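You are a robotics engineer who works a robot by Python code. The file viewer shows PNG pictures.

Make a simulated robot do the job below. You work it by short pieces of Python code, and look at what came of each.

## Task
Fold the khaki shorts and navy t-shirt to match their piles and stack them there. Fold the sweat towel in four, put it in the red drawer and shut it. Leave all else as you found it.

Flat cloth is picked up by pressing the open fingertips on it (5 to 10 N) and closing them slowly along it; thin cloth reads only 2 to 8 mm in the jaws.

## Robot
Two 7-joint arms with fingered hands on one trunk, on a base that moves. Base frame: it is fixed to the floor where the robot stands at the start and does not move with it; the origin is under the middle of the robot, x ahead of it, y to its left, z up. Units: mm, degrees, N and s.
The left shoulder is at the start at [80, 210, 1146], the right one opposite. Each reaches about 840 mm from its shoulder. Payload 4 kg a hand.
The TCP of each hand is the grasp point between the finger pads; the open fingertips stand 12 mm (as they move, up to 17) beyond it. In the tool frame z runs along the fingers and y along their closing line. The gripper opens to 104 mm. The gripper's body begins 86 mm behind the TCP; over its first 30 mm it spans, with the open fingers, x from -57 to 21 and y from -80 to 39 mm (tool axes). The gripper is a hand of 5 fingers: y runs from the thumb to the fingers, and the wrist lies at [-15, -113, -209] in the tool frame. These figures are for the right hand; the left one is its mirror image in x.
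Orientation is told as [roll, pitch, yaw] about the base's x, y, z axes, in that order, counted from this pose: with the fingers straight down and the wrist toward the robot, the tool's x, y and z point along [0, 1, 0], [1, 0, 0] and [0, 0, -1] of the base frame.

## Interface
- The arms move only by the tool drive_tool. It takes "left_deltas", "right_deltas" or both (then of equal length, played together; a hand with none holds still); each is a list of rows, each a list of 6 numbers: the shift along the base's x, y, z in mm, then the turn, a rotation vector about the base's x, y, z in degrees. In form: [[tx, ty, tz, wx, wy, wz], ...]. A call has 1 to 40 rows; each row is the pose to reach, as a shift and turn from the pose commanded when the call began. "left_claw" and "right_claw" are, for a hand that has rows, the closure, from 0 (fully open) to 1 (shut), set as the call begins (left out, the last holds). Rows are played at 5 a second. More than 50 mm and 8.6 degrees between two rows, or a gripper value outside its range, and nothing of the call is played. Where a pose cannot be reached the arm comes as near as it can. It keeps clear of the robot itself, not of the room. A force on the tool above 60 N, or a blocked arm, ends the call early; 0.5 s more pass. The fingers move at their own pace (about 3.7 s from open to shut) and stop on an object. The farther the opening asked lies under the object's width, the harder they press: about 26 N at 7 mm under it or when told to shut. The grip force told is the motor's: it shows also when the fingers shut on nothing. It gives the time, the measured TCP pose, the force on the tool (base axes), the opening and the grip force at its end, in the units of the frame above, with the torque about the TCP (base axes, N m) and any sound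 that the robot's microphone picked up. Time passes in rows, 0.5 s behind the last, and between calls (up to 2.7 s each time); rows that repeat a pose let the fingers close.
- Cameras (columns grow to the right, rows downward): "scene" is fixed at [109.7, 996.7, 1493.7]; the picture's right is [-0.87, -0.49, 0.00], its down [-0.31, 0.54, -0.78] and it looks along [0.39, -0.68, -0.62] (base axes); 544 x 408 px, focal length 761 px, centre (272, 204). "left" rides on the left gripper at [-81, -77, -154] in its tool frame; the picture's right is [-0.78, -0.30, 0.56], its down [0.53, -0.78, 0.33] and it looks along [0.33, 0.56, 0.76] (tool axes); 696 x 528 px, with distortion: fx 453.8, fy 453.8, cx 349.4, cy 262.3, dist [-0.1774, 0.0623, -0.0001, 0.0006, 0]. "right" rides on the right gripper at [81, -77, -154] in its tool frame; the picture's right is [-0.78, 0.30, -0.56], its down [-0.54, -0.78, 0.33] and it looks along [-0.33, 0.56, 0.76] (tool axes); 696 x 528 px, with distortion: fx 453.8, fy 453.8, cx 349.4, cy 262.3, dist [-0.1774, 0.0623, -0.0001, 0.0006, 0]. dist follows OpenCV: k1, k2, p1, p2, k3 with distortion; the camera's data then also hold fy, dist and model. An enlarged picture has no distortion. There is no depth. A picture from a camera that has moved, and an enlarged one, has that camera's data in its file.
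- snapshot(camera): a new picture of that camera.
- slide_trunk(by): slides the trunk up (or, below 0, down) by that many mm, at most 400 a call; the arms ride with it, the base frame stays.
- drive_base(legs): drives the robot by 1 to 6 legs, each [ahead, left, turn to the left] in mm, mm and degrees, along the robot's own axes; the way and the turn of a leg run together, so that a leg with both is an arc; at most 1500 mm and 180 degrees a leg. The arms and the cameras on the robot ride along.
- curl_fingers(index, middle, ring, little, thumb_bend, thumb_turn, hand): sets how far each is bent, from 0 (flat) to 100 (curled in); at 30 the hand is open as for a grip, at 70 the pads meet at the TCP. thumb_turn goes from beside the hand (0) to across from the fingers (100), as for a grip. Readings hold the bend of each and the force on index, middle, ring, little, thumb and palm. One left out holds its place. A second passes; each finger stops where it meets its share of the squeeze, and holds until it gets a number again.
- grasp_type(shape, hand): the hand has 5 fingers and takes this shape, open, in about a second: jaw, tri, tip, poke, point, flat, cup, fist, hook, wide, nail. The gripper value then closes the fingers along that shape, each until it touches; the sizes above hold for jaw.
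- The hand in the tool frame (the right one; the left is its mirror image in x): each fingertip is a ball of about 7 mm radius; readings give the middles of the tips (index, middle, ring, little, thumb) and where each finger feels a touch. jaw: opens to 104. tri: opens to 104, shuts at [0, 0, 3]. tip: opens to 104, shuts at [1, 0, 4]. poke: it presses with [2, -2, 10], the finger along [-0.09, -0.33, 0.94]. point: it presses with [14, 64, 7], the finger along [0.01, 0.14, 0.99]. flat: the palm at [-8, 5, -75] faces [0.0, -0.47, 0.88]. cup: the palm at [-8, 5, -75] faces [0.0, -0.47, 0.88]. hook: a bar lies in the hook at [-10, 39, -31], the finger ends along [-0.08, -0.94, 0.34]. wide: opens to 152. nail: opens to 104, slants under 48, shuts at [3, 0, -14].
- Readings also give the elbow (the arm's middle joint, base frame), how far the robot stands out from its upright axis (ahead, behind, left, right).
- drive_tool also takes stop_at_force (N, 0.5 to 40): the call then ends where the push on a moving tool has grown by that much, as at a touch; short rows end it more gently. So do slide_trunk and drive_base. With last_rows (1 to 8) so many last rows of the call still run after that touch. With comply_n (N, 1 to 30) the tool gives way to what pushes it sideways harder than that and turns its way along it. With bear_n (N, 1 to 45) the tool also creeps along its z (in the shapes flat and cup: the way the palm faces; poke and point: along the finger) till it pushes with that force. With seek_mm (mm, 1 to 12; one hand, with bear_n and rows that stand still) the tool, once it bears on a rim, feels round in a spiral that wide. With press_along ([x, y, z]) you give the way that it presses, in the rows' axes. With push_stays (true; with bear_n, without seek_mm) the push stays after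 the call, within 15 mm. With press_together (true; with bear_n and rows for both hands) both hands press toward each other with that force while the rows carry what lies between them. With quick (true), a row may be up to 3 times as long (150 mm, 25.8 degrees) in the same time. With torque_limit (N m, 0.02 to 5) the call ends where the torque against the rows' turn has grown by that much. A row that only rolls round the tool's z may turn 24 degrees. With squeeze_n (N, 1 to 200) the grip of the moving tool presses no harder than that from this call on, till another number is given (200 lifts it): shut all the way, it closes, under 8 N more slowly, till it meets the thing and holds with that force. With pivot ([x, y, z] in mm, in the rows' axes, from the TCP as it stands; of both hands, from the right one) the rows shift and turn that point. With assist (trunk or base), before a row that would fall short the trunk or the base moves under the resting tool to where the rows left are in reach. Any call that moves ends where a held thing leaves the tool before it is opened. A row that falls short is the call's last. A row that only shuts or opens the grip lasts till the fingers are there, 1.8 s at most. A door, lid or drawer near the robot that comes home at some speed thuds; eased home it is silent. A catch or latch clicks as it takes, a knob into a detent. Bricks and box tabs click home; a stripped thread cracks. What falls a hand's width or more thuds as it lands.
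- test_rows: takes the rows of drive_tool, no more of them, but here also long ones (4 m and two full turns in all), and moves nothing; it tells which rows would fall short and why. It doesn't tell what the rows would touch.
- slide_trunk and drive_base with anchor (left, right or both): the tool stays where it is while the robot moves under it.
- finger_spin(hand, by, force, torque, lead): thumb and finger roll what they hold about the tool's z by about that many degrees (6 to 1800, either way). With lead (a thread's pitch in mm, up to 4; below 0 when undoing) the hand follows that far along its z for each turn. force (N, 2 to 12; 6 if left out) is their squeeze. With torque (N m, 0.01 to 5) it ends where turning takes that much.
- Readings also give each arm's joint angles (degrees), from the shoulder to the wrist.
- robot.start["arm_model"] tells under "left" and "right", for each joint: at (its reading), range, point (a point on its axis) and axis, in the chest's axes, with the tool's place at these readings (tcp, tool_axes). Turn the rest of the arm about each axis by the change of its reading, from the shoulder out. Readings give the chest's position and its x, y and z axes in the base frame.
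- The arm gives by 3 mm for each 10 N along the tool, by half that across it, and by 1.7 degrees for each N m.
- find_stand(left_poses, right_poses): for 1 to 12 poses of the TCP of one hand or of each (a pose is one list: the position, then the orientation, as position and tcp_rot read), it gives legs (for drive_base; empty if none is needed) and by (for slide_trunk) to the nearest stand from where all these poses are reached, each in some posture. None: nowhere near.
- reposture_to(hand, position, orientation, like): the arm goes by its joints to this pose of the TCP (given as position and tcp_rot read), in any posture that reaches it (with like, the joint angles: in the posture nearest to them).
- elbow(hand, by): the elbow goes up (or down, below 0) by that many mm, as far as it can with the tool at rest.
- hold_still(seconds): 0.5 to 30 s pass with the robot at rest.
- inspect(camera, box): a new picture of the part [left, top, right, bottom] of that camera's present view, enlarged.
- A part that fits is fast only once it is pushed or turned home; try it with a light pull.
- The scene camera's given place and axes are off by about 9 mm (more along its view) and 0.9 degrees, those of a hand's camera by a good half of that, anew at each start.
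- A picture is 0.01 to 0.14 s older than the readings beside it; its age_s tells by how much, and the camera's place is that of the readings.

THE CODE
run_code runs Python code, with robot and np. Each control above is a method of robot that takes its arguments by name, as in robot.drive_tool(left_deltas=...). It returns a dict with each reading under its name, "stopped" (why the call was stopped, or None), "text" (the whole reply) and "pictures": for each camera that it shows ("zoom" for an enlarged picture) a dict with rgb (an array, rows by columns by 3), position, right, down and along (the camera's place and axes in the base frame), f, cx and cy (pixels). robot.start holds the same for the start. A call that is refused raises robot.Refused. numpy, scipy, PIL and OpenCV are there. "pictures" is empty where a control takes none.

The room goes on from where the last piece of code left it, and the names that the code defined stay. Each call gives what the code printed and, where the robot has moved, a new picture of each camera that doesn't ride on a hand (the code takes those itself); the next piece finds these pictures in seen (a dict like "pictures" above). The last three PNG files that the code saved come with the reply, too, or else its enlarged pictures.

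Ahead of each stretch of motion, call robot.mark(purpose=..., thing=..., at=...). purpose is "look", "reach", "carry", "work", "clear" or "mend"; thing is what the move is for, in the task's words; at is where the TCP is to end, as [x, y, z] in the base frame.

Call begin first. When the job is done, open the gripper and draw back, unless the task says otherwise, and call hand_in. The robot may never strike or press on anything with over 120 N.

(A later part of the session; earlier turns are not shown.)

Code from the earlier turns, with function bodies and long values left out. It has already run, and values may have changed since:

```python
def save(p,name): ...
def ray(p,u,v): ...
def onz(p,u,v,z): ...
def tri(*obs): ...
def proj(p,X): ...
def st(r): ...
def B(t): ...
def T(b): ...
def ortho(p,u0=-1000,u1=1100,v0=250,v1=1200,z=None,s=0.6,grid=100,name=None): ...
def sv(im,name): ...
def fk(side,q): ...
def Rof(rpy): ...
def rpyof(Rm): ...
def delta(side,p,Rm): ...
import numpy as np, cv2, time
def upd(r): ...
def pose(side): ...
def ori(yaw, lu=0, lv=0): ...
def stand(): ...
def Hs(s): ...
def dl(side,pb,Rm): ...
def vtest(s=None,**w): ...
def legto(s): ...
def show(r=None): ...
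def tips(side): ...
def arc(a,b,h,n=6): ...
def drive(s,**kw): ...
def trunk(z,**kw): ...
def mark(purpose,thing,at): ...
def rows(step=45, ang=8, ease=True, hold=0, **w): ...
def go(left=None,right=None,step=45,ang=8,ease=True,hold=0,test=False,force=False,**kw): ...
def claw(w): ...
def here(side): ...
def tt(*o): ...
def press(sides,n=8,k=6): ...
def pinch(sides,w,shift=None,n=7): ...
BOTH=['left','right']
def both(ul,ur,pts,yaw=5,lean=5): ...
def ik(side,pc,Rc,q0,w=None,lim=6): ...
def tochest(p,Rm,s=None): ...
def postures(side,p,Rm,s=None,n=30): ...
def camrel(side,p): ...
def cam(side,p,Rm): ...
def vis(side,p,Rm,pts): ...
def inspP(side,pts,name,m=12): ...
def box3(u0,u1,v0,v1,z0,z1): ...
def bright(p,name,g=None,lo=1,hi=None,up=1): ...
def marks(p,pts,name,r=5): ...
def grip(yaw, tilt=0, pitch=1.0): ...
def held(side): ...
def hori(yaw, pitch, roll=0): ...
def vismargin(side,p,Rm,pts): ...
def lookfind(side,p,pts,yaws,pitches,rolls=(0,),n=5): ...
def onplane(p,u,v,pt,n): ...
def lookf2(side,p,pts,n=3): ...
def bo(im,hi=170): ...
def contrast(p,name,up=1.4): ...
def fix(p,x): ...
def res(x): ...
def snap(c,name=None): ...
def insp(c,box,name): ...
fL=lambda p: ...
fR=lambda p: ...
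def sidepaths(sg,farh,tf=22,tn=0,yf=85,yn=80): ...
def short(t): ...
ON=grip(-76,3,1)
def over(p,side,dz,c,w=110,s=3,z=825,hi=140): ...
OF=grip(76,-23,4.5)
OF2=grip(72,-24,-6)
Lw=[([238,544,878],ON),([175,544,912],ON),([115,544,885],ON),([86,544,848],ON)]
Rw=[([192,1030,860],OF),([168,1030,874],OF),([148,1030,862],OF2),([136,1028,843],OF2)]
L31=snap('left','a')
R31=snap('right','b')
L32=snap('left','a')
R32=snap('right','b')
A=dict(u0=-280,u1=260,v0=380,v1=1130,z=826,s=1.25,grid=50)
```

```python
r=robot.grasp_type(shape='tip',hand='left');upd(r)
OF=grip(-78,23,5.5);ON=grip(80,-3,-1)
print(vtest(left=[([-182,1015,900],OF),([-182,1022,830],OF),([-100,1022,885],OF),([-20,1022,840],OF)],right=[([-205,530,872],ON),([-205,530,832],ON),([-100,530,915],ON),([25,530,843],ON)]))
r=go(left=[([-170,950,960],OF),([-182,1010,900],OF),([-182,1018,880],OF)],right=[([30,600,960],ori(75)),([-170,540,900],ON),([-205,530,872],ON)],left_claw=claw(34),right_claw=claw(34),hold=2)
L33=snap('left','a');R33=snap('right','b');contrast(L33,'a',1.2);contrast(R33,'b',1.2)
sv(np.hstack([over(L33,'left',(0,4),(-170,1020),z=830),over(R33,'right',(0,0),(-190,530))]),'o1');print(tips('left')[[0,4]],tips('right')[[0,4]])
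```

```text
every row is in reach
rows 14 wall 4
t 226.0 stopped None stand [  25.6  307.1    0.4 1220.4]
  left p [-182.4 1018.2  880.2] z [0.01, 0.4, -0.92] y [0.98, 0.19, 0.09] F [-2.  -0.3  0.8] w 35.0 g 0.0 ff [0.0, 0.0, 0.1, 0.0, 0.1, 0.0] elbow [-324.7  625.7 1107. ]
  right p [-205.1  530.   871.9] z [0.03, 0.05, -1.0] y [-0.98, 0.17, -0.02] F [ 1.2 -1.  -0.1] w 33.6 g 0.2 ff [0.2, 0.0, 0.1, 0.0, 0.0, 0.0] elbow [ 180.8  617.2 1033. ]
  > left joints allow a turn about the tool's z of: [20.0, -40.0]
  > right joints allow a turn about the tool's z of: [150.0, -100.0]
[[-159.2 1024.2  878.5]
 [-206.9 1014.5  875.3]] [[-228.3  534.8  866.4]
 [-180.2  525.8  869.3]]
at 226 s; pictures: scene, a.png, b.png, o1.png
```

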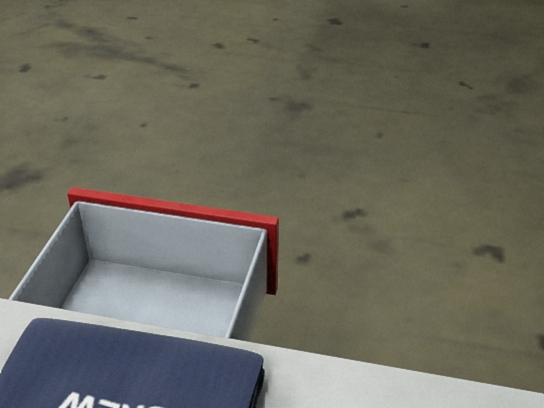

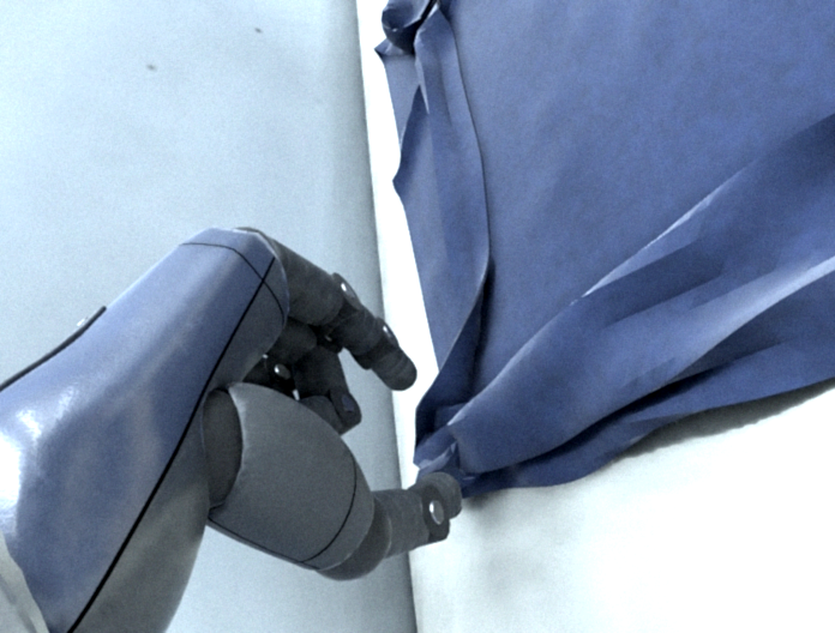

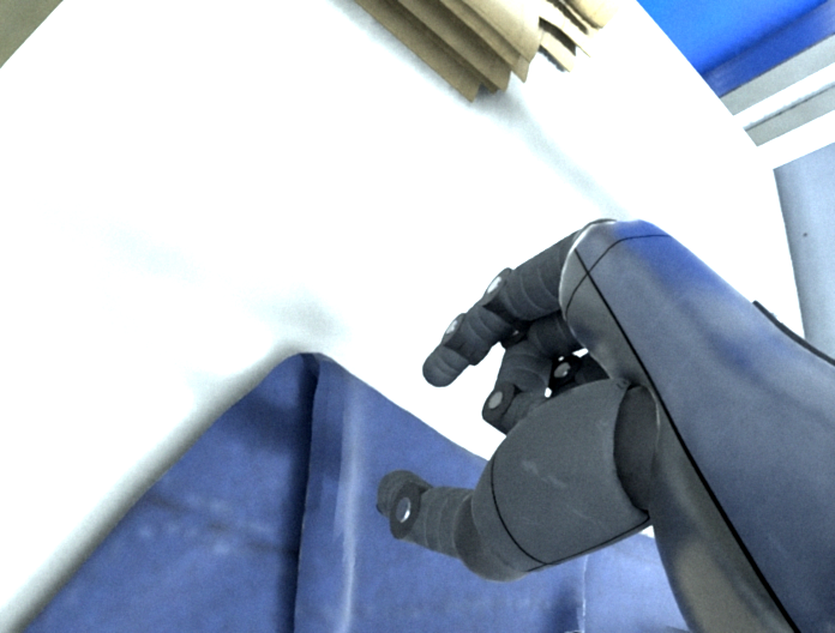

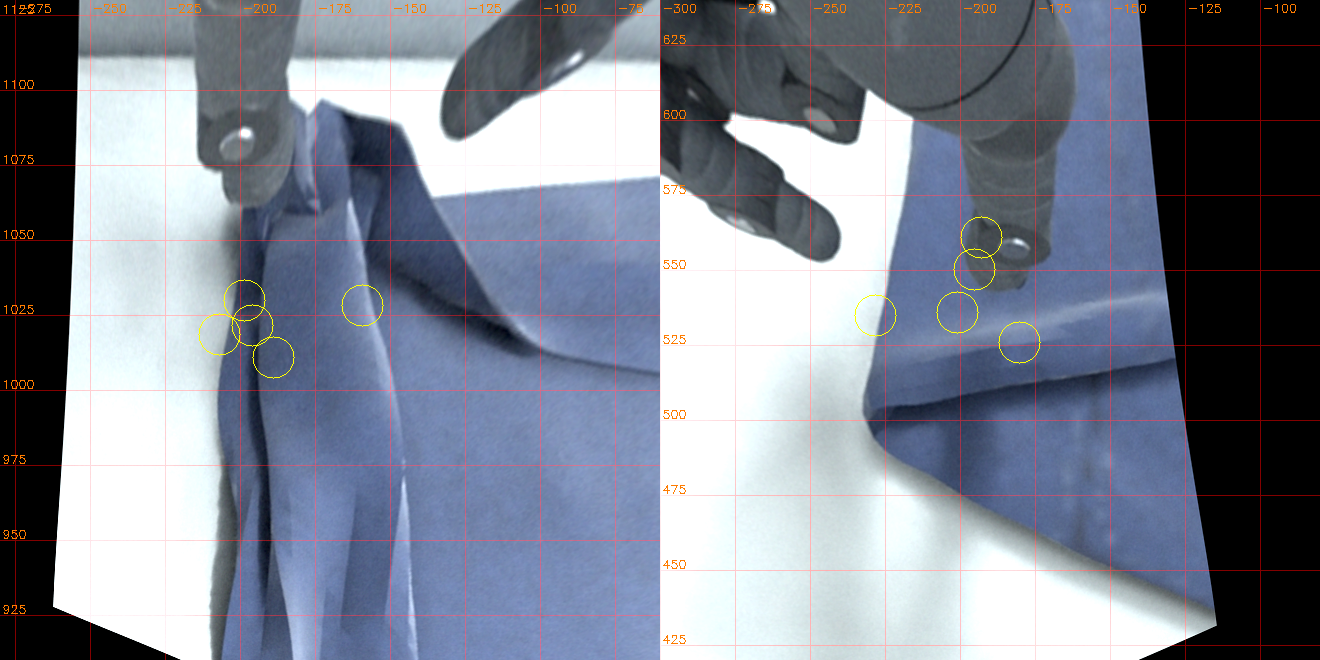

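```python
r=go(left=[([-187,1022,838],OF)],right=[([-208,531,839],ON)],step=20)
r=press(BOTH,8,6);print(tips('left')[[0,4]],tips('right')[[0,4]])
r=pinch(BOTH,35,shift={'left':[12,2,0],'right':[12,-2,0]},n=8);held('left');held('right')
Ze=insp('left',[250,250,470,450],'z0');contrast(Ze,'z0',1);Zd=insp('right',[230,250,450,450],'z2');contrast(Zd,'z2',1)
```

```text
rows 4 wall 8
t 227.3 stopped None stand [  25.6  307.1    0.4 1220.5]
  left p [-186.8 1021.9  837.9] z [0.01, 0.4, -0.92] y [0.98, 0.19, 0.09] F [-2.6 -0.9  1.9] w 35.0 g 0.1 ff [0.0, 0.0, 0.1, 0.0, 0.0, 0.0] elbow [-298.3  633.2 1095. ]
  right p [-208.4  532.2  838.7] z [0.02, 0.05, -1.0] y [-0.98, 0.17, -0.01] F [ 0.1 -1.3  0.9] w 33.6 g 0.1 ff [0.0, 0.0, 0.1, 0.1, 0.0, 0.0] elbow [ 186.   610.3 1023. ]
  > left joints allow a turn about the tool's z of: [0.0, -40.0]
  > right joints allow a turn about the tool's z of: [170.0, -90.0]
t 229.1 stopped None stand [  25.6  307.1    0.4 1220.6]
  left p [-186.4 1021.9  834.5] z [0.0, 0.41, -0.91] y [0.98, 0.19, 0.09] F [-2.4 -2.7 10.8] w 33.1 g 0.0 ff [0.0, 0.0, 0.0, 0.1, 9.2, 0.1] elbow [-293.3  635.8 1096. ]
  right p [-208.   531.   834.7] z [0.02, 0.05, -1.0] y [-0.98, 0.17, -0.02] F [ 1.  -0.5  7.9] w 32.7 g 0.0 ff [0.1, 0.0, 0.0, 0.0, 0.0, 0.1] elbow [ 186.4  608.1 1021.1]
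  > left joints allow a turn about the tool's z of: [0.0, -40.0]
  > right joints allow a turn about the tool's z of: [160.0, -90.0]
[[-163.3 1028.   832.7]
 [-211.1 1019.4  829.7]] [[-231.3  535.8  829.3]
 [-182.9  528.2  832.2]]
wall 46
t 231.5 stopped None stand [  25.6  307.1    0.4 1220.6]
  left p [-174.  1024.8  833.2] z [0.01, 0.41, -0.91] y [0.98, 0.19, 0.1] F [-3.8 -1.   5.9] w 0.0 g 25.1 ff [0.0, 0.0, 0.1, 0.0, 0.0, 0.0] elbow [-286.4  637.8 1094. ]
  right p [-195.7  529.1  834.3] z [0.02, 0.05, -1.0] y [-0.98, 0.17, -0.01] F [ 1.7 -0.4  8.2] w 0.2 g 26.6 ff [0.0, 0.0, 0.1, 0.1, 0.1, 0.0] elbow [ 199.4  606.1 1016. ]
  > left joints allow a turn about the tool's z of: [0.0, -40.0]
  > right joints allow a turn about the tool's z of: [100.0, -90.0]
left tip gap index/middle to thumb [12.2  2.7]
right tip gap index/middle to thumb [13.9  6.9]
at 231 s; pictures: scene, z0.png, z2.png
```

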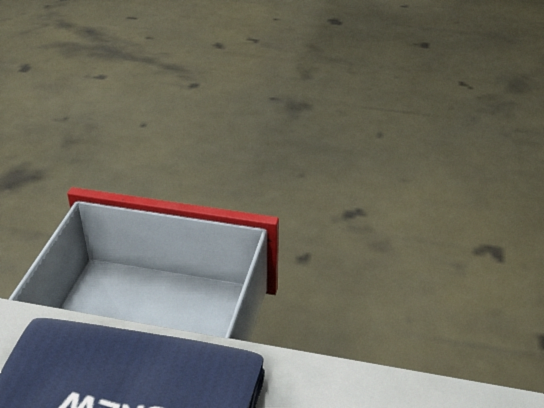

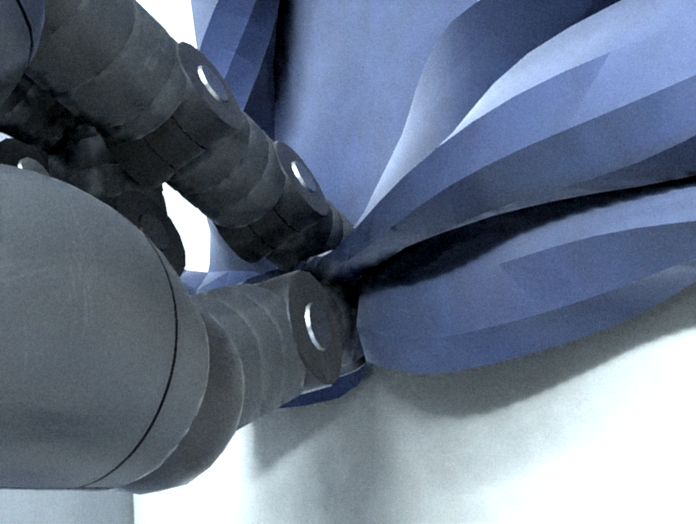

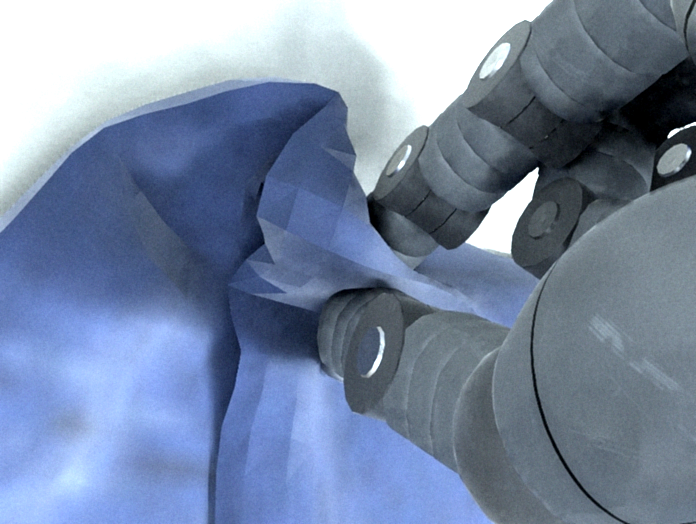

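```python
mark('work','navy t-shirt',[-25,1022,846])
OF2=grip(-72,24,-4)
Lw=[([-155,1024,865],OF),([-105,1024,895],OF),([-55,1023,872],OF2),([-28,1022,848],OF2)]
Rw=[([-172,529,875],ON),([-105,529,912],ON),([-42,529,882],ON),([-12,529,848],ON)]
print(vtest(left=Lw+[([5,1022,844],OF2)],right=Rw+[([25,529,844],ON)]))
r=go(left=Lw,right=Rw,step=22);held('left');held('right')
L34=snap('left','a');R34=snap('right','b');contrast(L34,'a',1.2);contrast(R34,'b',1.2)
sv(np.hstack([over(L34,'left',(0,0),(-40,980),w=130,s=2.5),over(R34,'right',(0,0),(-40,520),w=130,s=2.5)]),'o1')
```

```text
every row is in reach
rows 12 wall 64
t 235.0 stopped None stand [  25.6  307.1    0.4 1221.2]
  left p [ -29.5 1021.2  843.5] z [-0.19, 0.36, -0.91] y [0.94, 0.32, -0.07] F [-1.2 -1.6  1.1] w 0.0 g 11.9 ff [0.0, 0.1, 0.1, 0.1, 0.0, 0.0] elbow [-239.3  660.8 1115. ]
  right p [-11.  528.9 844.6] z [0.03, 0.04, -1.0] y [-0.98, 0.17, -0.02] F [0.3 0.1 0.4] w 0.0 g 25.7 ff [0.0, 0.1, 0.0, 0.1, 0.0, 0.0] elbow [ 391.4  566.9 1034. ]
  > left joints allow a turn about the tool's z of: [20.0, -10.0]
  > right joints allow a turn about the tool's z of: [130.0, -220.0]
left tip gap index/middle to thumb [-17.2  -5.2]
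right tip gap index/middle to thumb [13.9  8.5]
at 235 s; pictures: scene, a.png, b.png, o1.png
```

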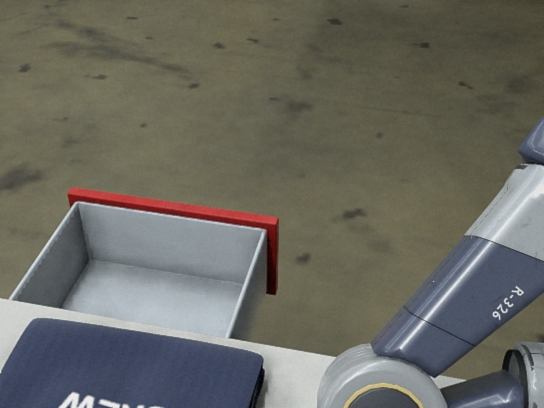

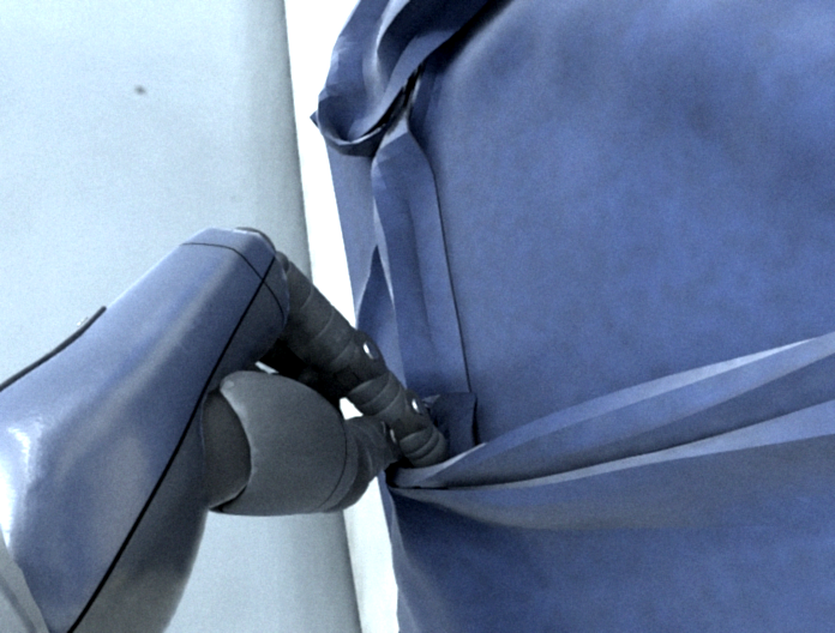

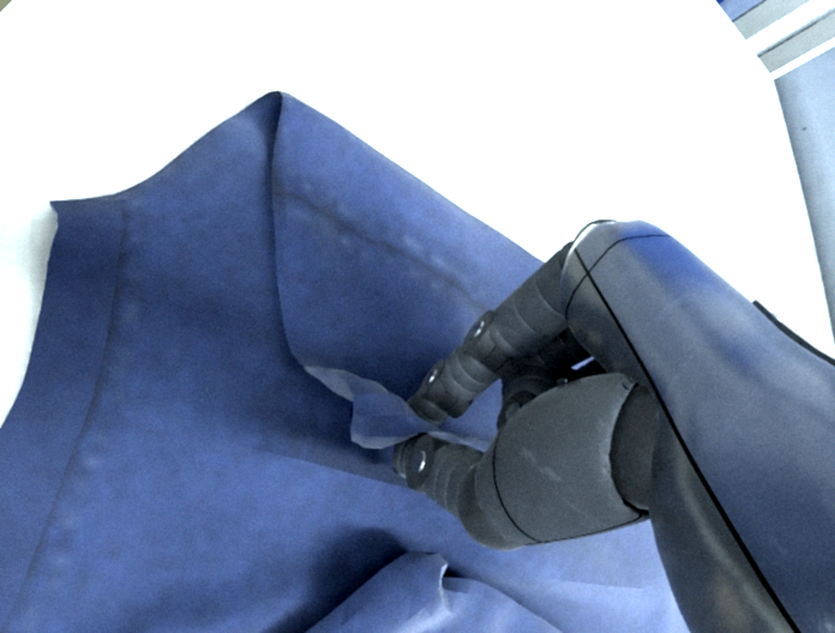

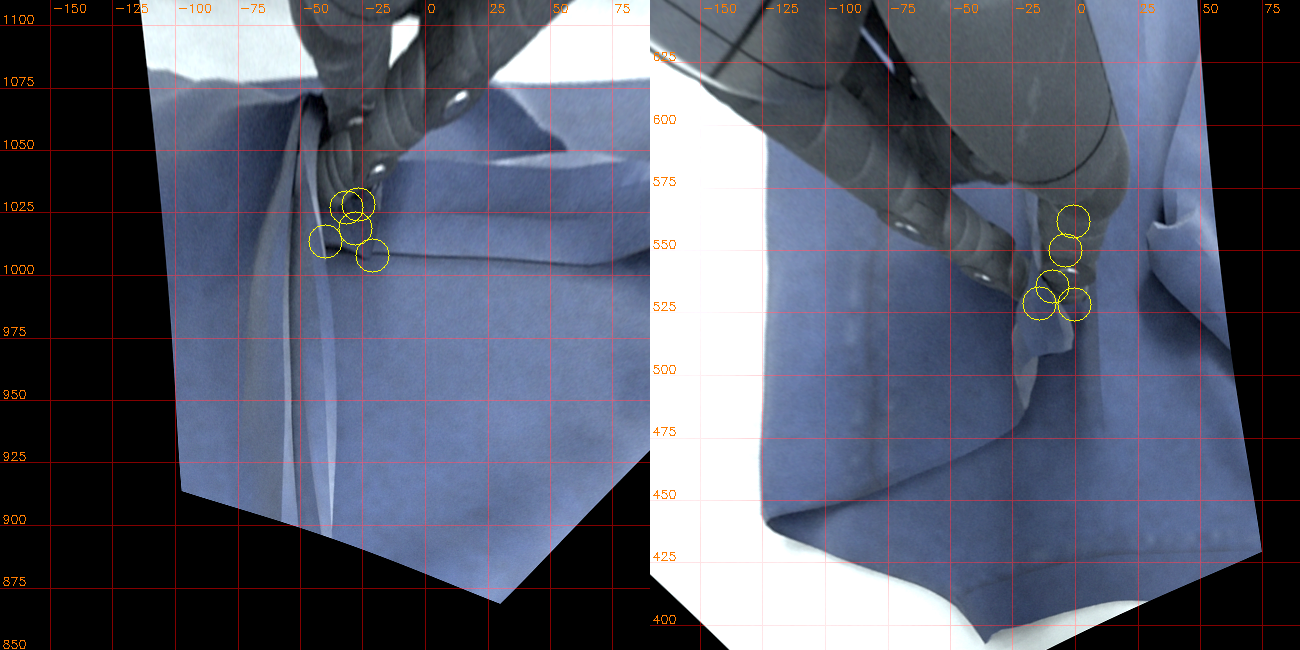

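```python
print(vtest(left=[([4,1020,846],OF2),([25,1018,850],OF2),([25,1010,890],OF2)],right=[([20,529,846],ON),([45,529,848],ON),([48,529,890],ON)]))
r=go(left=[([4,1020,846],OF2)],right=[([19,529,846],ON)],step=12)
r=go(left=[([24,1018,850],OF2),([25,1010,890],OF2)],right=[([44,529,847],ON),([48,529,890],ON)],step=6,ease=False,left_claw=claw(34),right_claw=claw(30));held('left')
L34=snap('left','a');R34=snap('right','b');contrast(L34,'a',1.2);contrast(R34,'b',1.2)
sv(np.hstack([over(L34,'left',(0,0),(-20,980),w=130,s=2.5),over(R34,'right',(0,0),(-20,520),w=130,s=2.5)]),'o1')
```

```text
every row is in reach
rows 4 wall 34
t 237.0 stopped None stand [  25.6  307.1    0.4 1221.2]
  left p [   5.1 1019.8  846.3] z [-0.19, 0.37, -0.91] y [0.94, 0.32, -0.07] F [-2.8 -1.9 -0.7] w 0.0 g 11.6 ff [0.0, 0.0, 0.1, 0.1, 0.0, 0.0] elbow [-217.9  665.6 1117. ]
  right p [ 18.2 529.2 845.5] z [0.03, 0.05, -1.0] y [-0.98, 0.17, -0.02] F [0.4 0.4 0.1] w 0.0 g 26.5 ff [0.0, 0.0, 0.1, 0.0, 0.0, 0.0] elbow [ 423.6  555.8 1055. ]
  > left joints allow a turn about the tool's z of: [10.0, -10.0]
  > right joints allow a turn about the tool's z of: [90.0, -240.0]
rows 12 wall 42
t 239.9 stopped None stand [  25.6  307.1    0.4 1220.9]
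  left p [  24.4 1010.   889.8] z [-0.19, 0.36, -0.91] y [0.94, 0.32, -0.07] F [-1.7  0.4 -1.4] w 31.5 g 0.1 ff [0.0, 0.0, 0.1, 0.0, 0.0, 0.0] elbow [-228.5  672.1 1142. ]
  right p [ 47.5 529.3 889.6] z [0.03, 0.06, -1.0] y [-0.98, 0.17, -0.02] F [-0.7 -0.7 -1.1] w 29.9 g 0.1 ff [0.0, 0.1, 0.0, 0.0, 0.0, 0.0] elbow [ 452.7  555.  1095. ]
  > left joints allow a turn about the tool's z of: [20.0, -10.0]
  > right joints allow a turn about the tool's z of: [80.0, -240.0]
left tip gap index/middle to thumb [49.  22.4]
at 240 s; pictures: scene, a.png, b.png, o1.png
```

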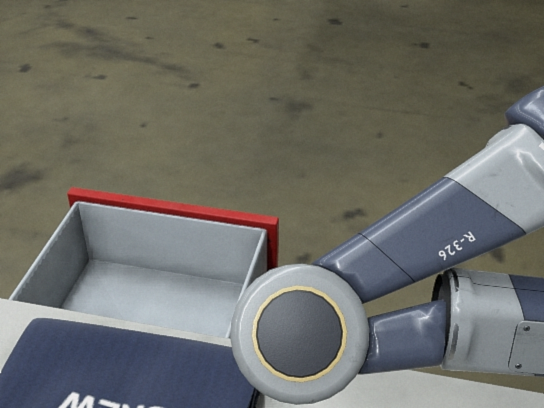

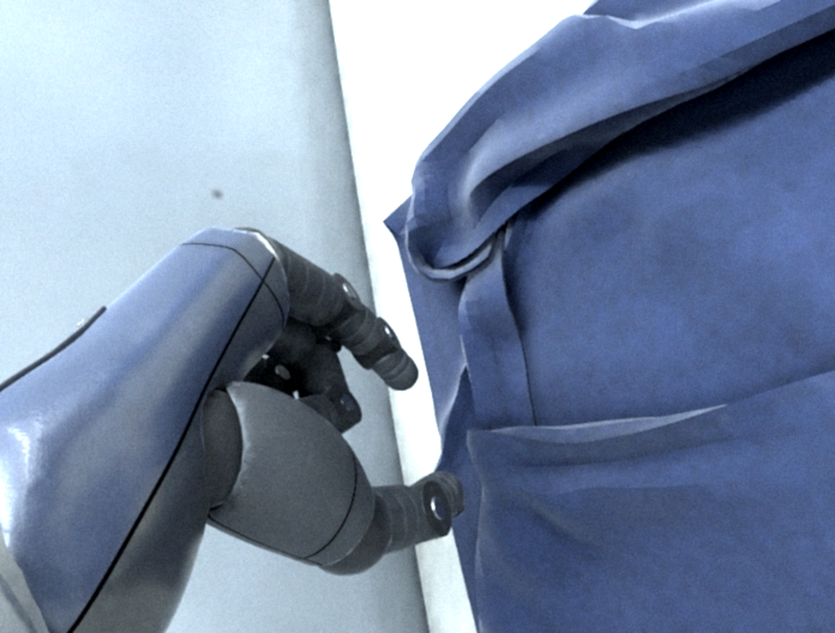

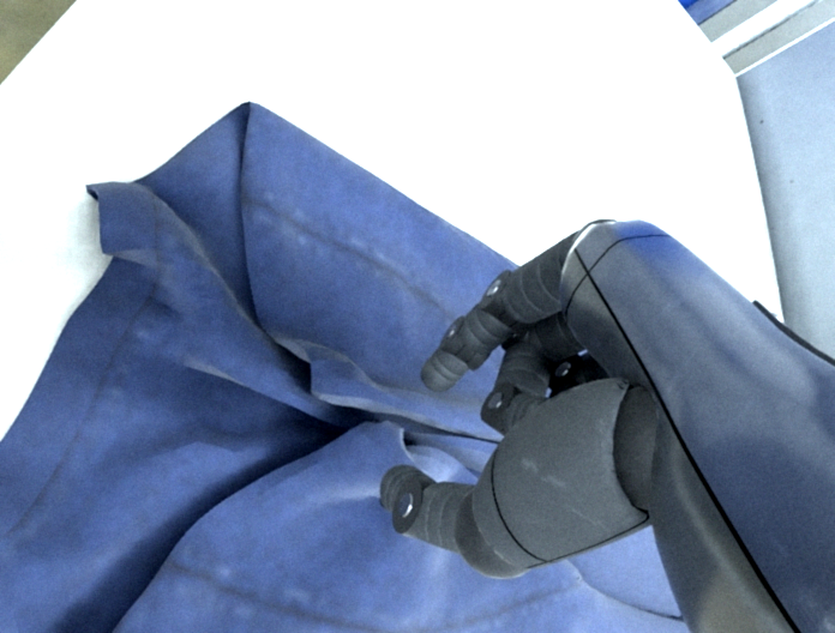

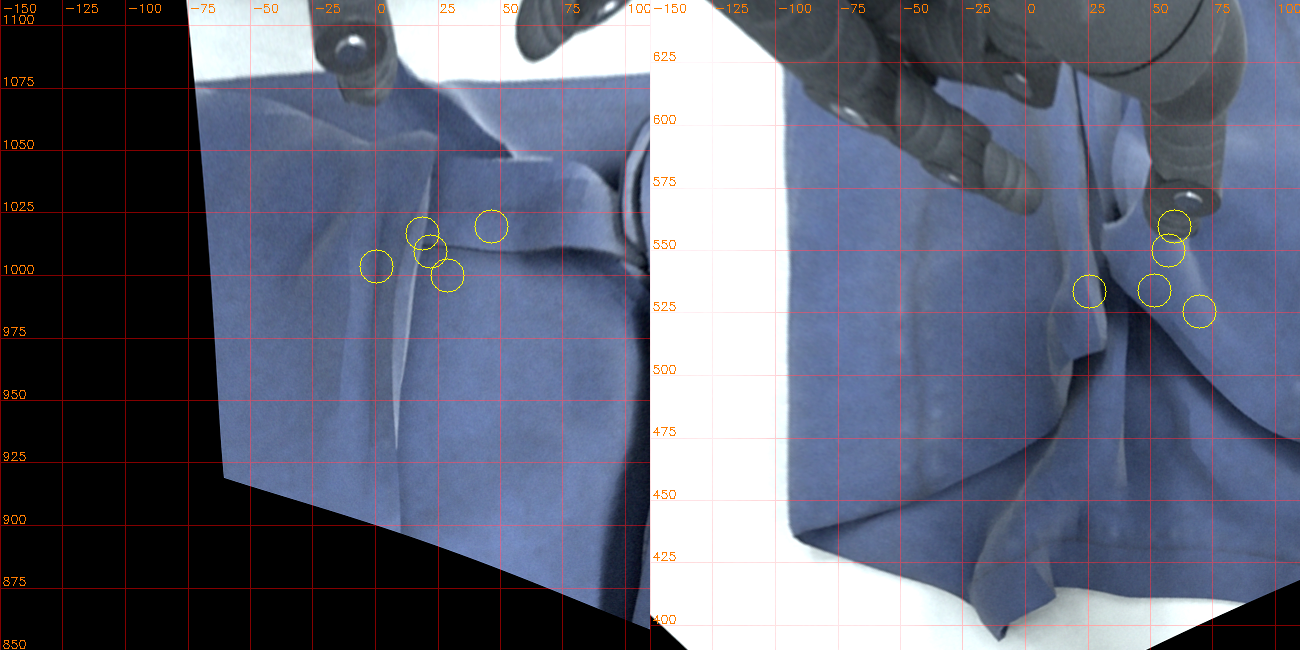

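```python
mark('reach','navy t-shirt',[150,450,840])
r=go(left=[([-40,950,960],ori(-60,0,12)),([-220,780,1090],ori(-45,0,-10))],right=[([120,580,970],ori(65)),([290,780,1090],ori(45,0,-10))])
L35=snap('left','a');R35=snap('right','b')
drive((36,60,0,1220))
L36=snap('left','a');R36=snap('right','b');contrast(L36,'a',1.3);contrast(R36,'b',1.3)
A=dict(u0=-170,u1=230,v0=360,v1=1130,z=828,s=1.1,grid=50)
sv(bo(np.hstack([ortho(p,**A) for p in(L35,R35,L36,R36)]),150),'o1')
```

```text
rows 11 wall 3
t 242.6 stopped None stand [  25.6  307.1    0.4 1220.7]
  left p [-220.1  779.7 1090.3] z [0.0, -0.18, -0.98] y [0.7, 0.7, -0.12] F [-0.2  0.5 -0.9] w 31.7 g 0.0 ff [0.0, 0.1, 0.0, 0.1, 0.0, 0.1] elbow [-462.8  496.1 1232. ]
  right p [ 289.9  779.8 1089.9] z [-0.0, -0.18, -0.98] y [-0.71, 0.7, -0.12] F [-0.8 -1.6 -0.5] w 29.9 g 0.1 ff [0.0, 0.0, 0.0, 0.0, 0.1, 0.1] elbow [ 519.8  481.6 1265. ]
  > left joints allow a turn about the tool's z of: [90.0, -20.0]
  > right joints allow a turn about the tool's z of: [0.0, -80.0]
t 245.0 stopped None stand [  33.5   56.6   -0.2 1220.7]
  left p [-204.6  534.  1090.7] z [-0.0, -0.18, -0.98] y [0.71, 0.69, -0.13] F [-0.6  1.5 -0.5] w 31.7 g 0.0 ff [0.0, 0.0, 0.0, 0.0, 0.0, 0.0] elbow [-450.5  254.4 1233. ]
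  right p [ 305.5  528.5 1090. ] z [-0.01, -0.18, -0.98] y [-0.7, 0.71, -0.12] F [ 0.  -1.9 -0.6] w 29.9 g 0.1 ff [0.1, 0.0, 0.0, 0.0, 0.0, 0.1] elbow [ 531.4  227.5 1265. ]
at 245 s; pictures: scene, a.png, b.png, o1.png
```

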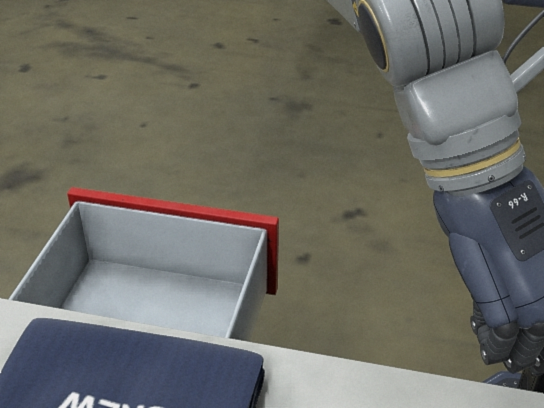

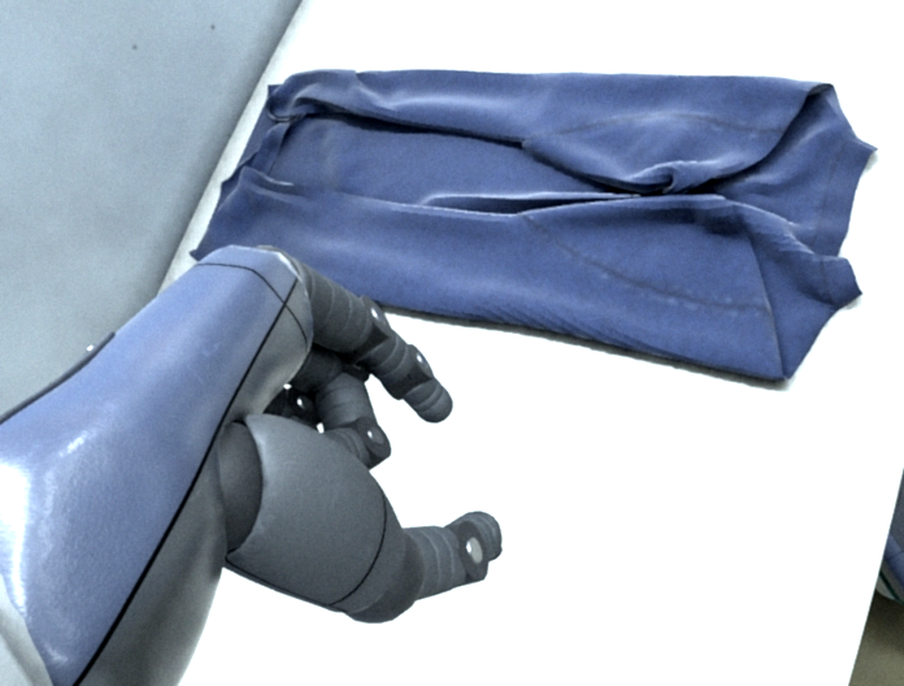

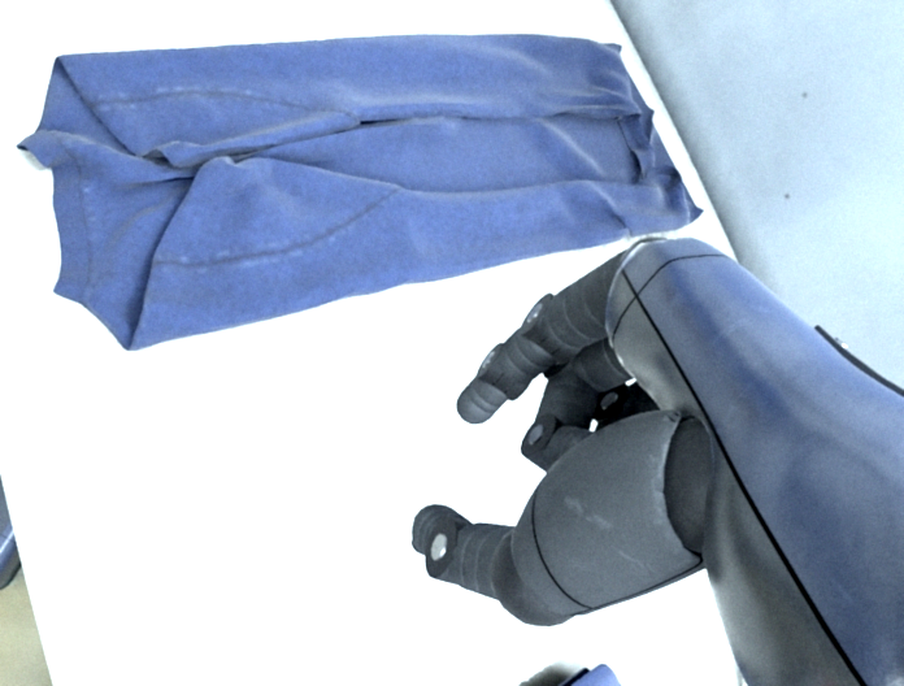

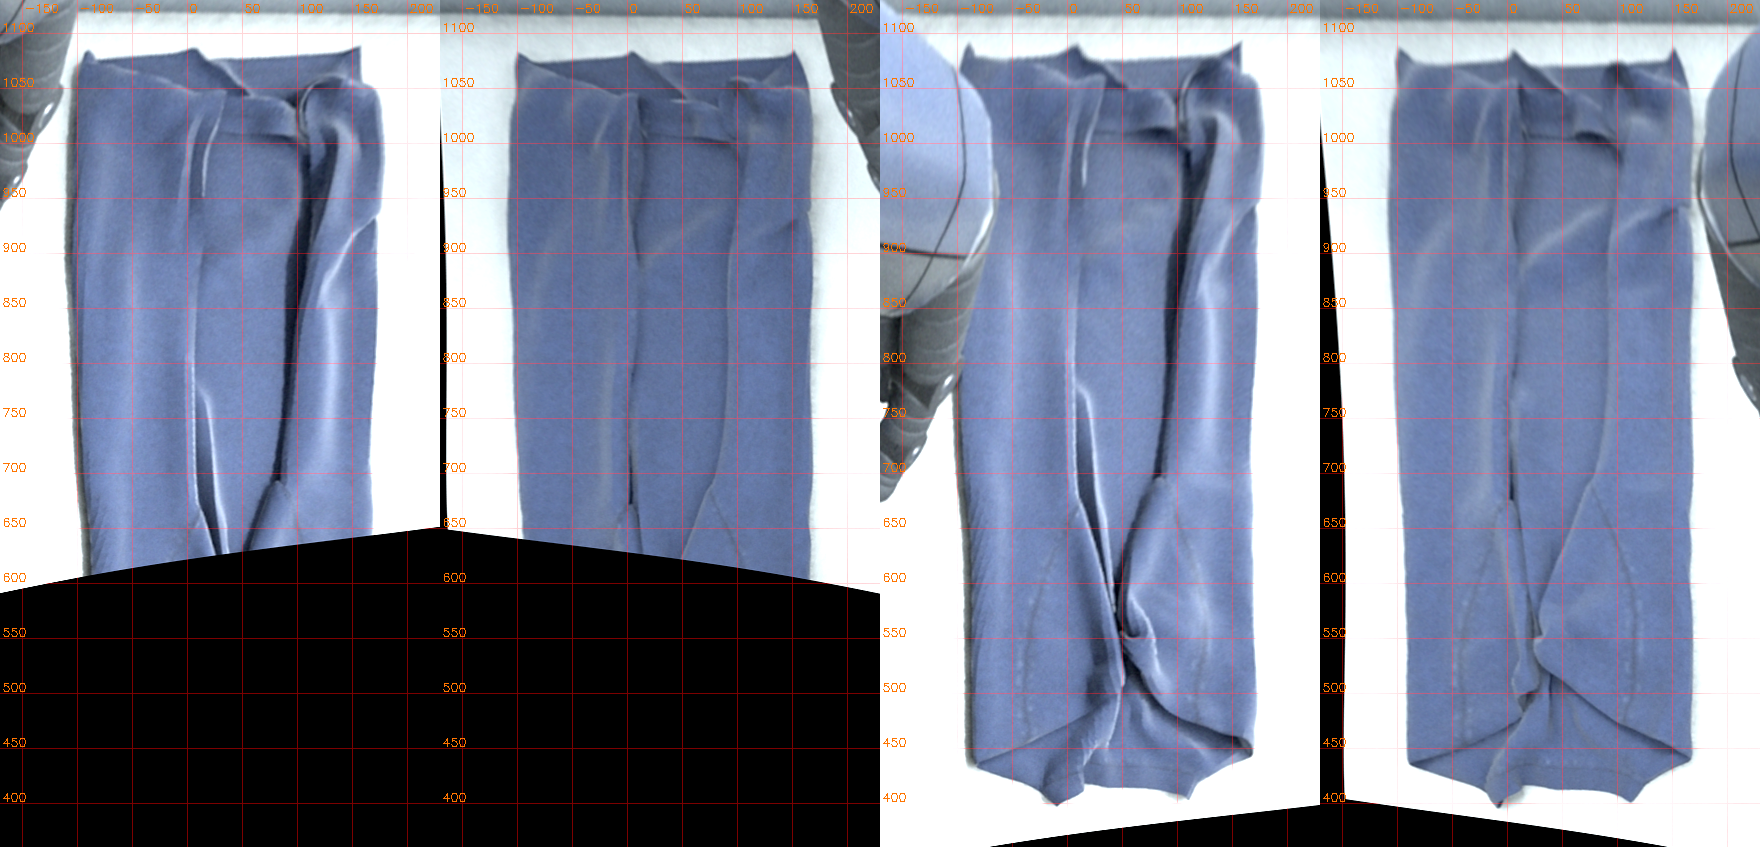

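```python
for sd in BOTH: upd(robot.grasp_type(shape='jaw',hand=sd))
def pair(ul,ur,pts,yaw=5,lean=5):
    return dict(left=[([ul,v,z],ori(-yaw,lean,p)) for v,z,p in pts],right=[([ur,v,z],ori(yaw,-lean,p)) for v,z,p in pts])
print(vtest(**pair(-80,158,[(455,870,5),(455,832,5),(430,1090,10),(530,1095,15),(680,950,25),(810,850,32)])))
w=dict(left=[([-110,480,940],ori(-15,5,3)),([-67,455,875],ori(-5,5,5))],right=[([190,480,940],ori(15,-5,3)),([145,459,875],ori(5,-5,5))])
r=go(**w,left_claw=claw(46),right_claw=claw(46),hold=2)
L37=snap('left','a');R37=snap('right','b')
sv(np.hstack([over(L37,'left',(0,0),(-40,460),z=826),over(R37,'right',(0,0),(120,460),z=826)]),'o1');print(tips('left'),tips('right'))
```

```text
every row is in reach
rows 10 wall 3
t 249.8 stopped None stand [  33.5   56.6   -0.2 1220.6]
  left p [-67.4 455.5 874.8] z [0.09, 0.09, -0.99] y [0.08, 0.99, 0.09] F [-1.3  0.7  2. ] w 46.0 g 0.0 ff [0.0, 0.0, 0.0, 0.0, 0.0, 0.1] elbow [-400.4  243.9 1054. ]
  right p [145.8 459.1 875.7] z [-0.09, 0.09, -0.99] y [-0.08, 0.99, 0.1] F [ 1.3 -1.7 -0.3] w 45.8 g 0.0 ff [0.0, 0.1, 0.0, 0.0, 0.0, 0.0] elbow [ 482.9  266.8 1085. ]
  > left joints allow a turn about the tool's z of: [60.0, -50.0]
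  > right joints allow a turn about the tool's z of: [50.0, -60.0]
[[ -58.6  485.7  874.5]
 [ -74.8  486.5  873. ]
 [ -91.6  488.5  876.1]
 [-108.7  491.1  885.9]
 [ -70.4  424.9  868.4]] [[137.4 488.  875.3]
 [153.4 490.3 874.1]
 [169.9 492.4 876.3]
 [187.3 494.1 887. ]
 [147.9 428.5 870.1]]
at 250 s; pictures: scene, a.png, b.png, o1.png
```

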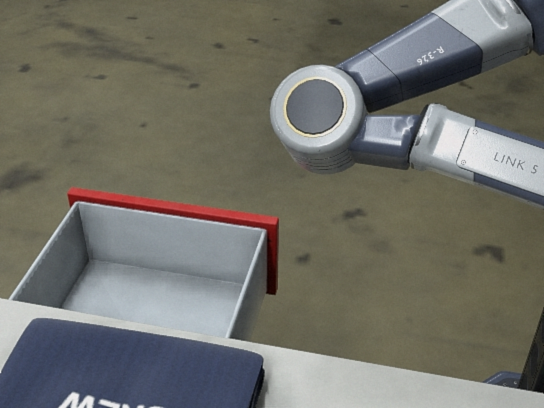

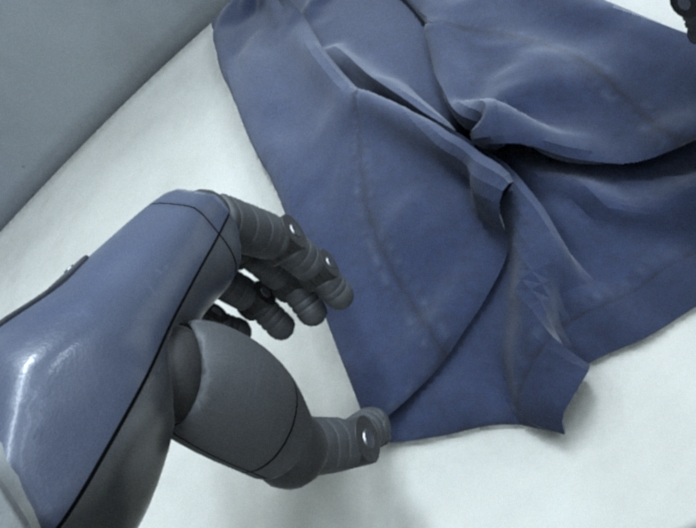

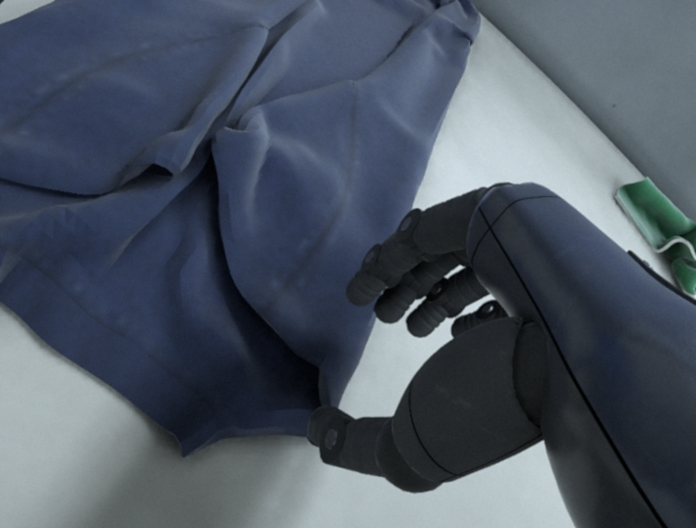

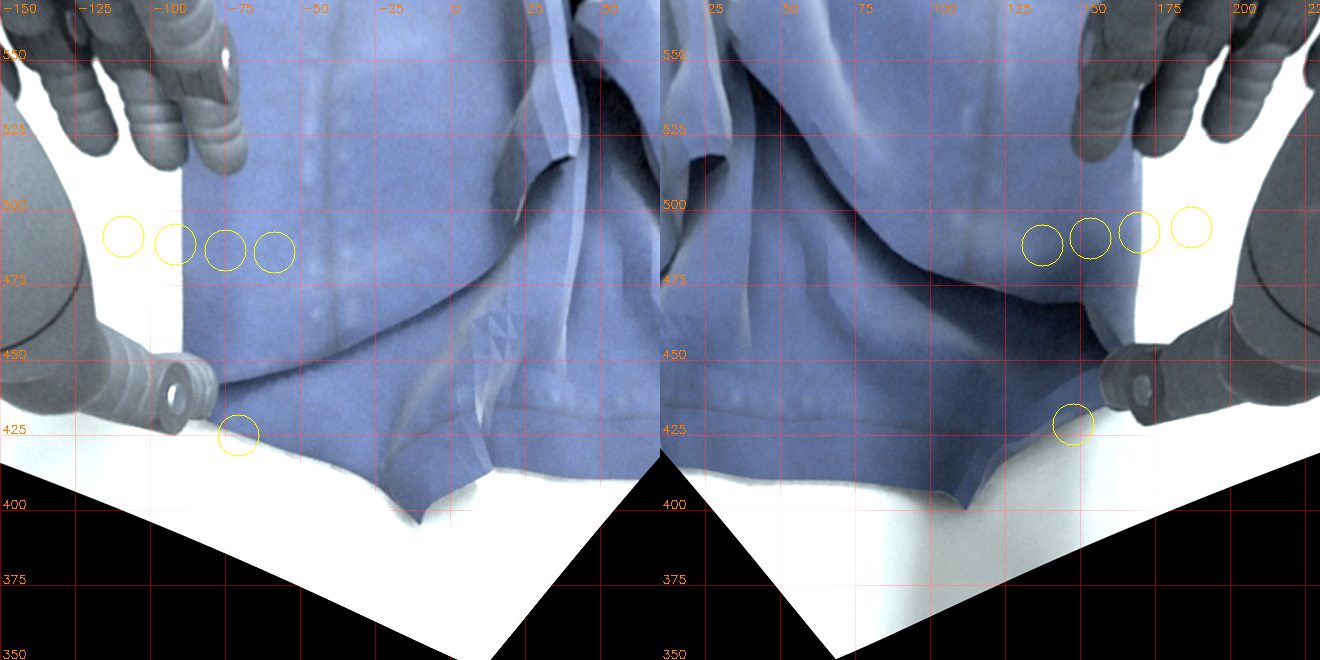

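```python
r=go(left=[([-67,458,840],ori(-5,5,3))],right=[([145,462,840],ori(5,-5,3))],step=20)
r=press(BOTH,8,6);print(tips('left')[[0,1,4]],tips('right')[[0,1,4]])
r=pinch(BOTH,46,shift={'left':[0,14,0],'right':[0,14,0]},n=8);held('left');held('right')
L38=snap('left','a');R38=snap('right','b');contrast(L38,'a',1);contrast(R38,'b',1)
```

```text
rows 2 wall 8
t 250.8 stopped None stand [  33.5   56.6   -0.2 1220.7]
  left p [-67.1 457.7 839.4] z [0.08, 0.06, -0.99] y [0.08, 0.99, 0.06] F [-1.7  1.   0.3] w 46.0 g 0.1 ff [0.0, 0.0, 0.1, 0.0, 0.0, 0.0] elbow [-395.   241.1 1045. ]
  right p [145.2 461.5 840. ] z [-0.09, 0.05, -0.99] y [-0.08, 0.99, 0.06] F [ 0.5 -0.8  0.7] w 45.8 g 0.1 ff [0.0, 0.1, 0.1, 0.1, 0.0, 0.0] elbow [ 476.9  264.5 1073. ]
  > left joints allow a turn about the tool's z of: [350.0, -60.0]
  > right joints allow a turn about the tool's z of: [60.0, -350.0]
t 252.5 stopped None stand [  33.5   56.6   -0.2 1220.7]
  left p [-66.8 457.8 834.2] z [0.08, 0.06, -0.99] y [0.08, 0.99, 0.07] F [-0.7  2.4  8.3] w 45.3 g 0.1 ff [0.1, 0.1, 0.1, 0.0, 0.0, 0.0] elbow [-394.6  238.9 1043. ]
  right p [145.1 462.  834.3] z [-0.08, 0.06, -0.99] y [-0.08, 0.99, 0.06] F [ 1.9 -1.3  8.8] w 46.0 g 0.1 ff [0.0, 0.1, 0.1, 0.0, 2.3, 0.1] elbow [ 475.4  262.9 1070. ]
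  > left joints allow a turn about the tool's z of: [350.0, -60.0]
  > right joints allow a turn about the tool's z of: [60.0, -350.0]
[[-58.1 488.1 833.1]
 [-75.7 489.7 830.7]
 [-69.9 427.1 828.6]] [[136.7 490.8 833. ]
 [152.5 493.1 832.5]
 [147.2 431.2 829.6]]
wall 65
t 255.2 stopped None stand [  33.5   56.6   -0.1 1220.7]
  left p [-66.4 471.2 834.8] z [0.09, 0.06, -0.99] y [0.08, 0.99, 0.07] F [-1.4 -1.5  8.3] w 0.0 g 25.8 ff [0.1, 0.1, 0.1, 0.0, 0.0, 0.0] elbow [-391.6  245.3 1044. ]
  right p [145.1 475.5 834.8] z [-0.08, 0.06, -0.99] y [-0.09, 0.99, 0.06] F [ 1.4 -2.6  7.2] w 0.0 g 25.8 ff [0.1, 0.1, 0.0, 0.0, 0.0, 0.0] elbow [ 474.   268.5 1072. ]
  > left joints allow a turn about the tool's z of: [350.0, -60.0]
  > right joints allow a turn about the tool's z of: [60.0, -350.0]
left tip gap index/middle to thumb [13.8 16.4]
right tip gap index/middle to thumb [15.3 17.8]
at 255 s; pictures: scene, a.png, b.png
```

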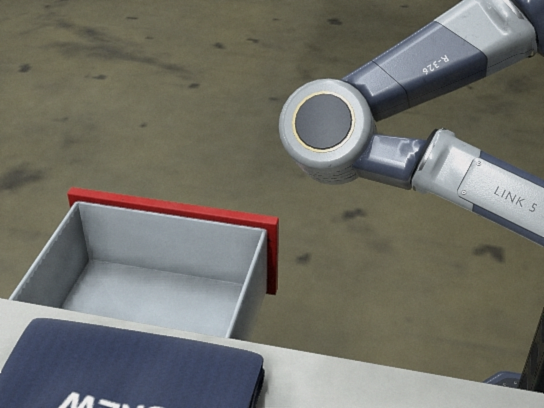

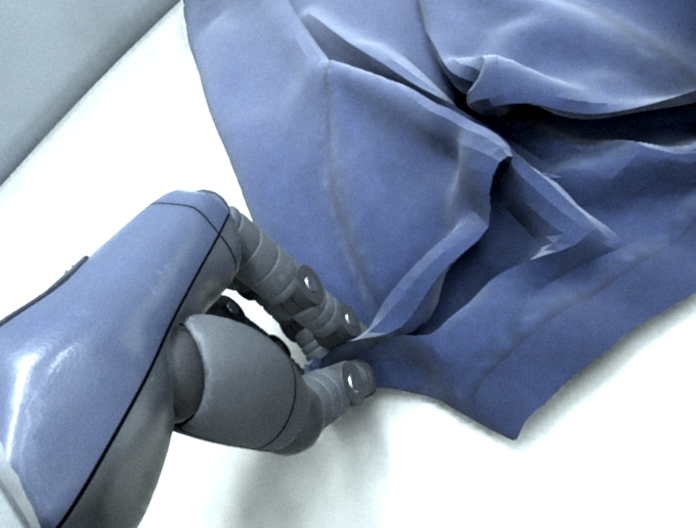

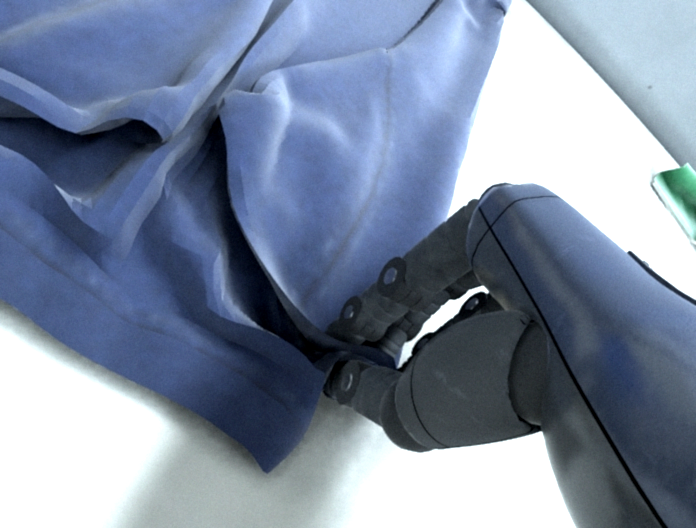

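```python
mark('work','navy t-shirt',[151,810,850])
r=go(left=[([-87,466,875],ori(-5,5,4)),([-87,440,980],ori(-5,5,7)),([-87,445,1085],ori(-5,5,10))],right=[([151,469,875],ori(5,-5,4)),([151,443,980],ori(5,-5,7)),([151,448,1085],ori(5,-5,10))],step=30);held('left');held('right')
L39=snap('left','a');R39=snap('right','b');contrast(L39,'a',1.2);contrast(R39,'b',1.2)
A=dict(u0=-170,u1=230,v0=560,v1=1130,z=826,s=1.3,grid=50)
sv(bo(np.hstack([ortho(p,**A) for p in(L39,R39)]),150),'o1')
```

```text
rows 10 wall 52
t 257.8 stopped None stand [  33.5   56.6   -0.2 1219.9]
  left p [ -87.3  445.2 1081.2] z [0.08, 0.16, -0.98] y [0.08, 0.98, 0.17] F [-2.2  1.5 -2. ] w 0.0 g 25.5 ff [0.1, 0.0, 0.0, 0.0, 0.0, 0.0] elbow [-402.1  318.8 1144. ]
  right p [ 151.4  448.3 1082.8] z [-0.09, 0.17, -0.98] y [-0.08, 0.98, 0.18] F [-0.4 -2.7 -2.2] w 0.0 g 26.2 ff [0.1, 0.0, 0.0, 0.0, 0.1, 0.0] elbow [ 477.4  326.2 1171. ]
  > left joints allow a turn about the tool's z of: [230.0, -70.0]
  > right joints allow a turn about the tool's z of: [80.0, -240.0]
left tip gap index/middle to thumb [15.1 15.3]
right tip gap index/middle to thumb [14.4 17.7]
at 258 s; pictures: scene, a.png, b.png, o1.png
```

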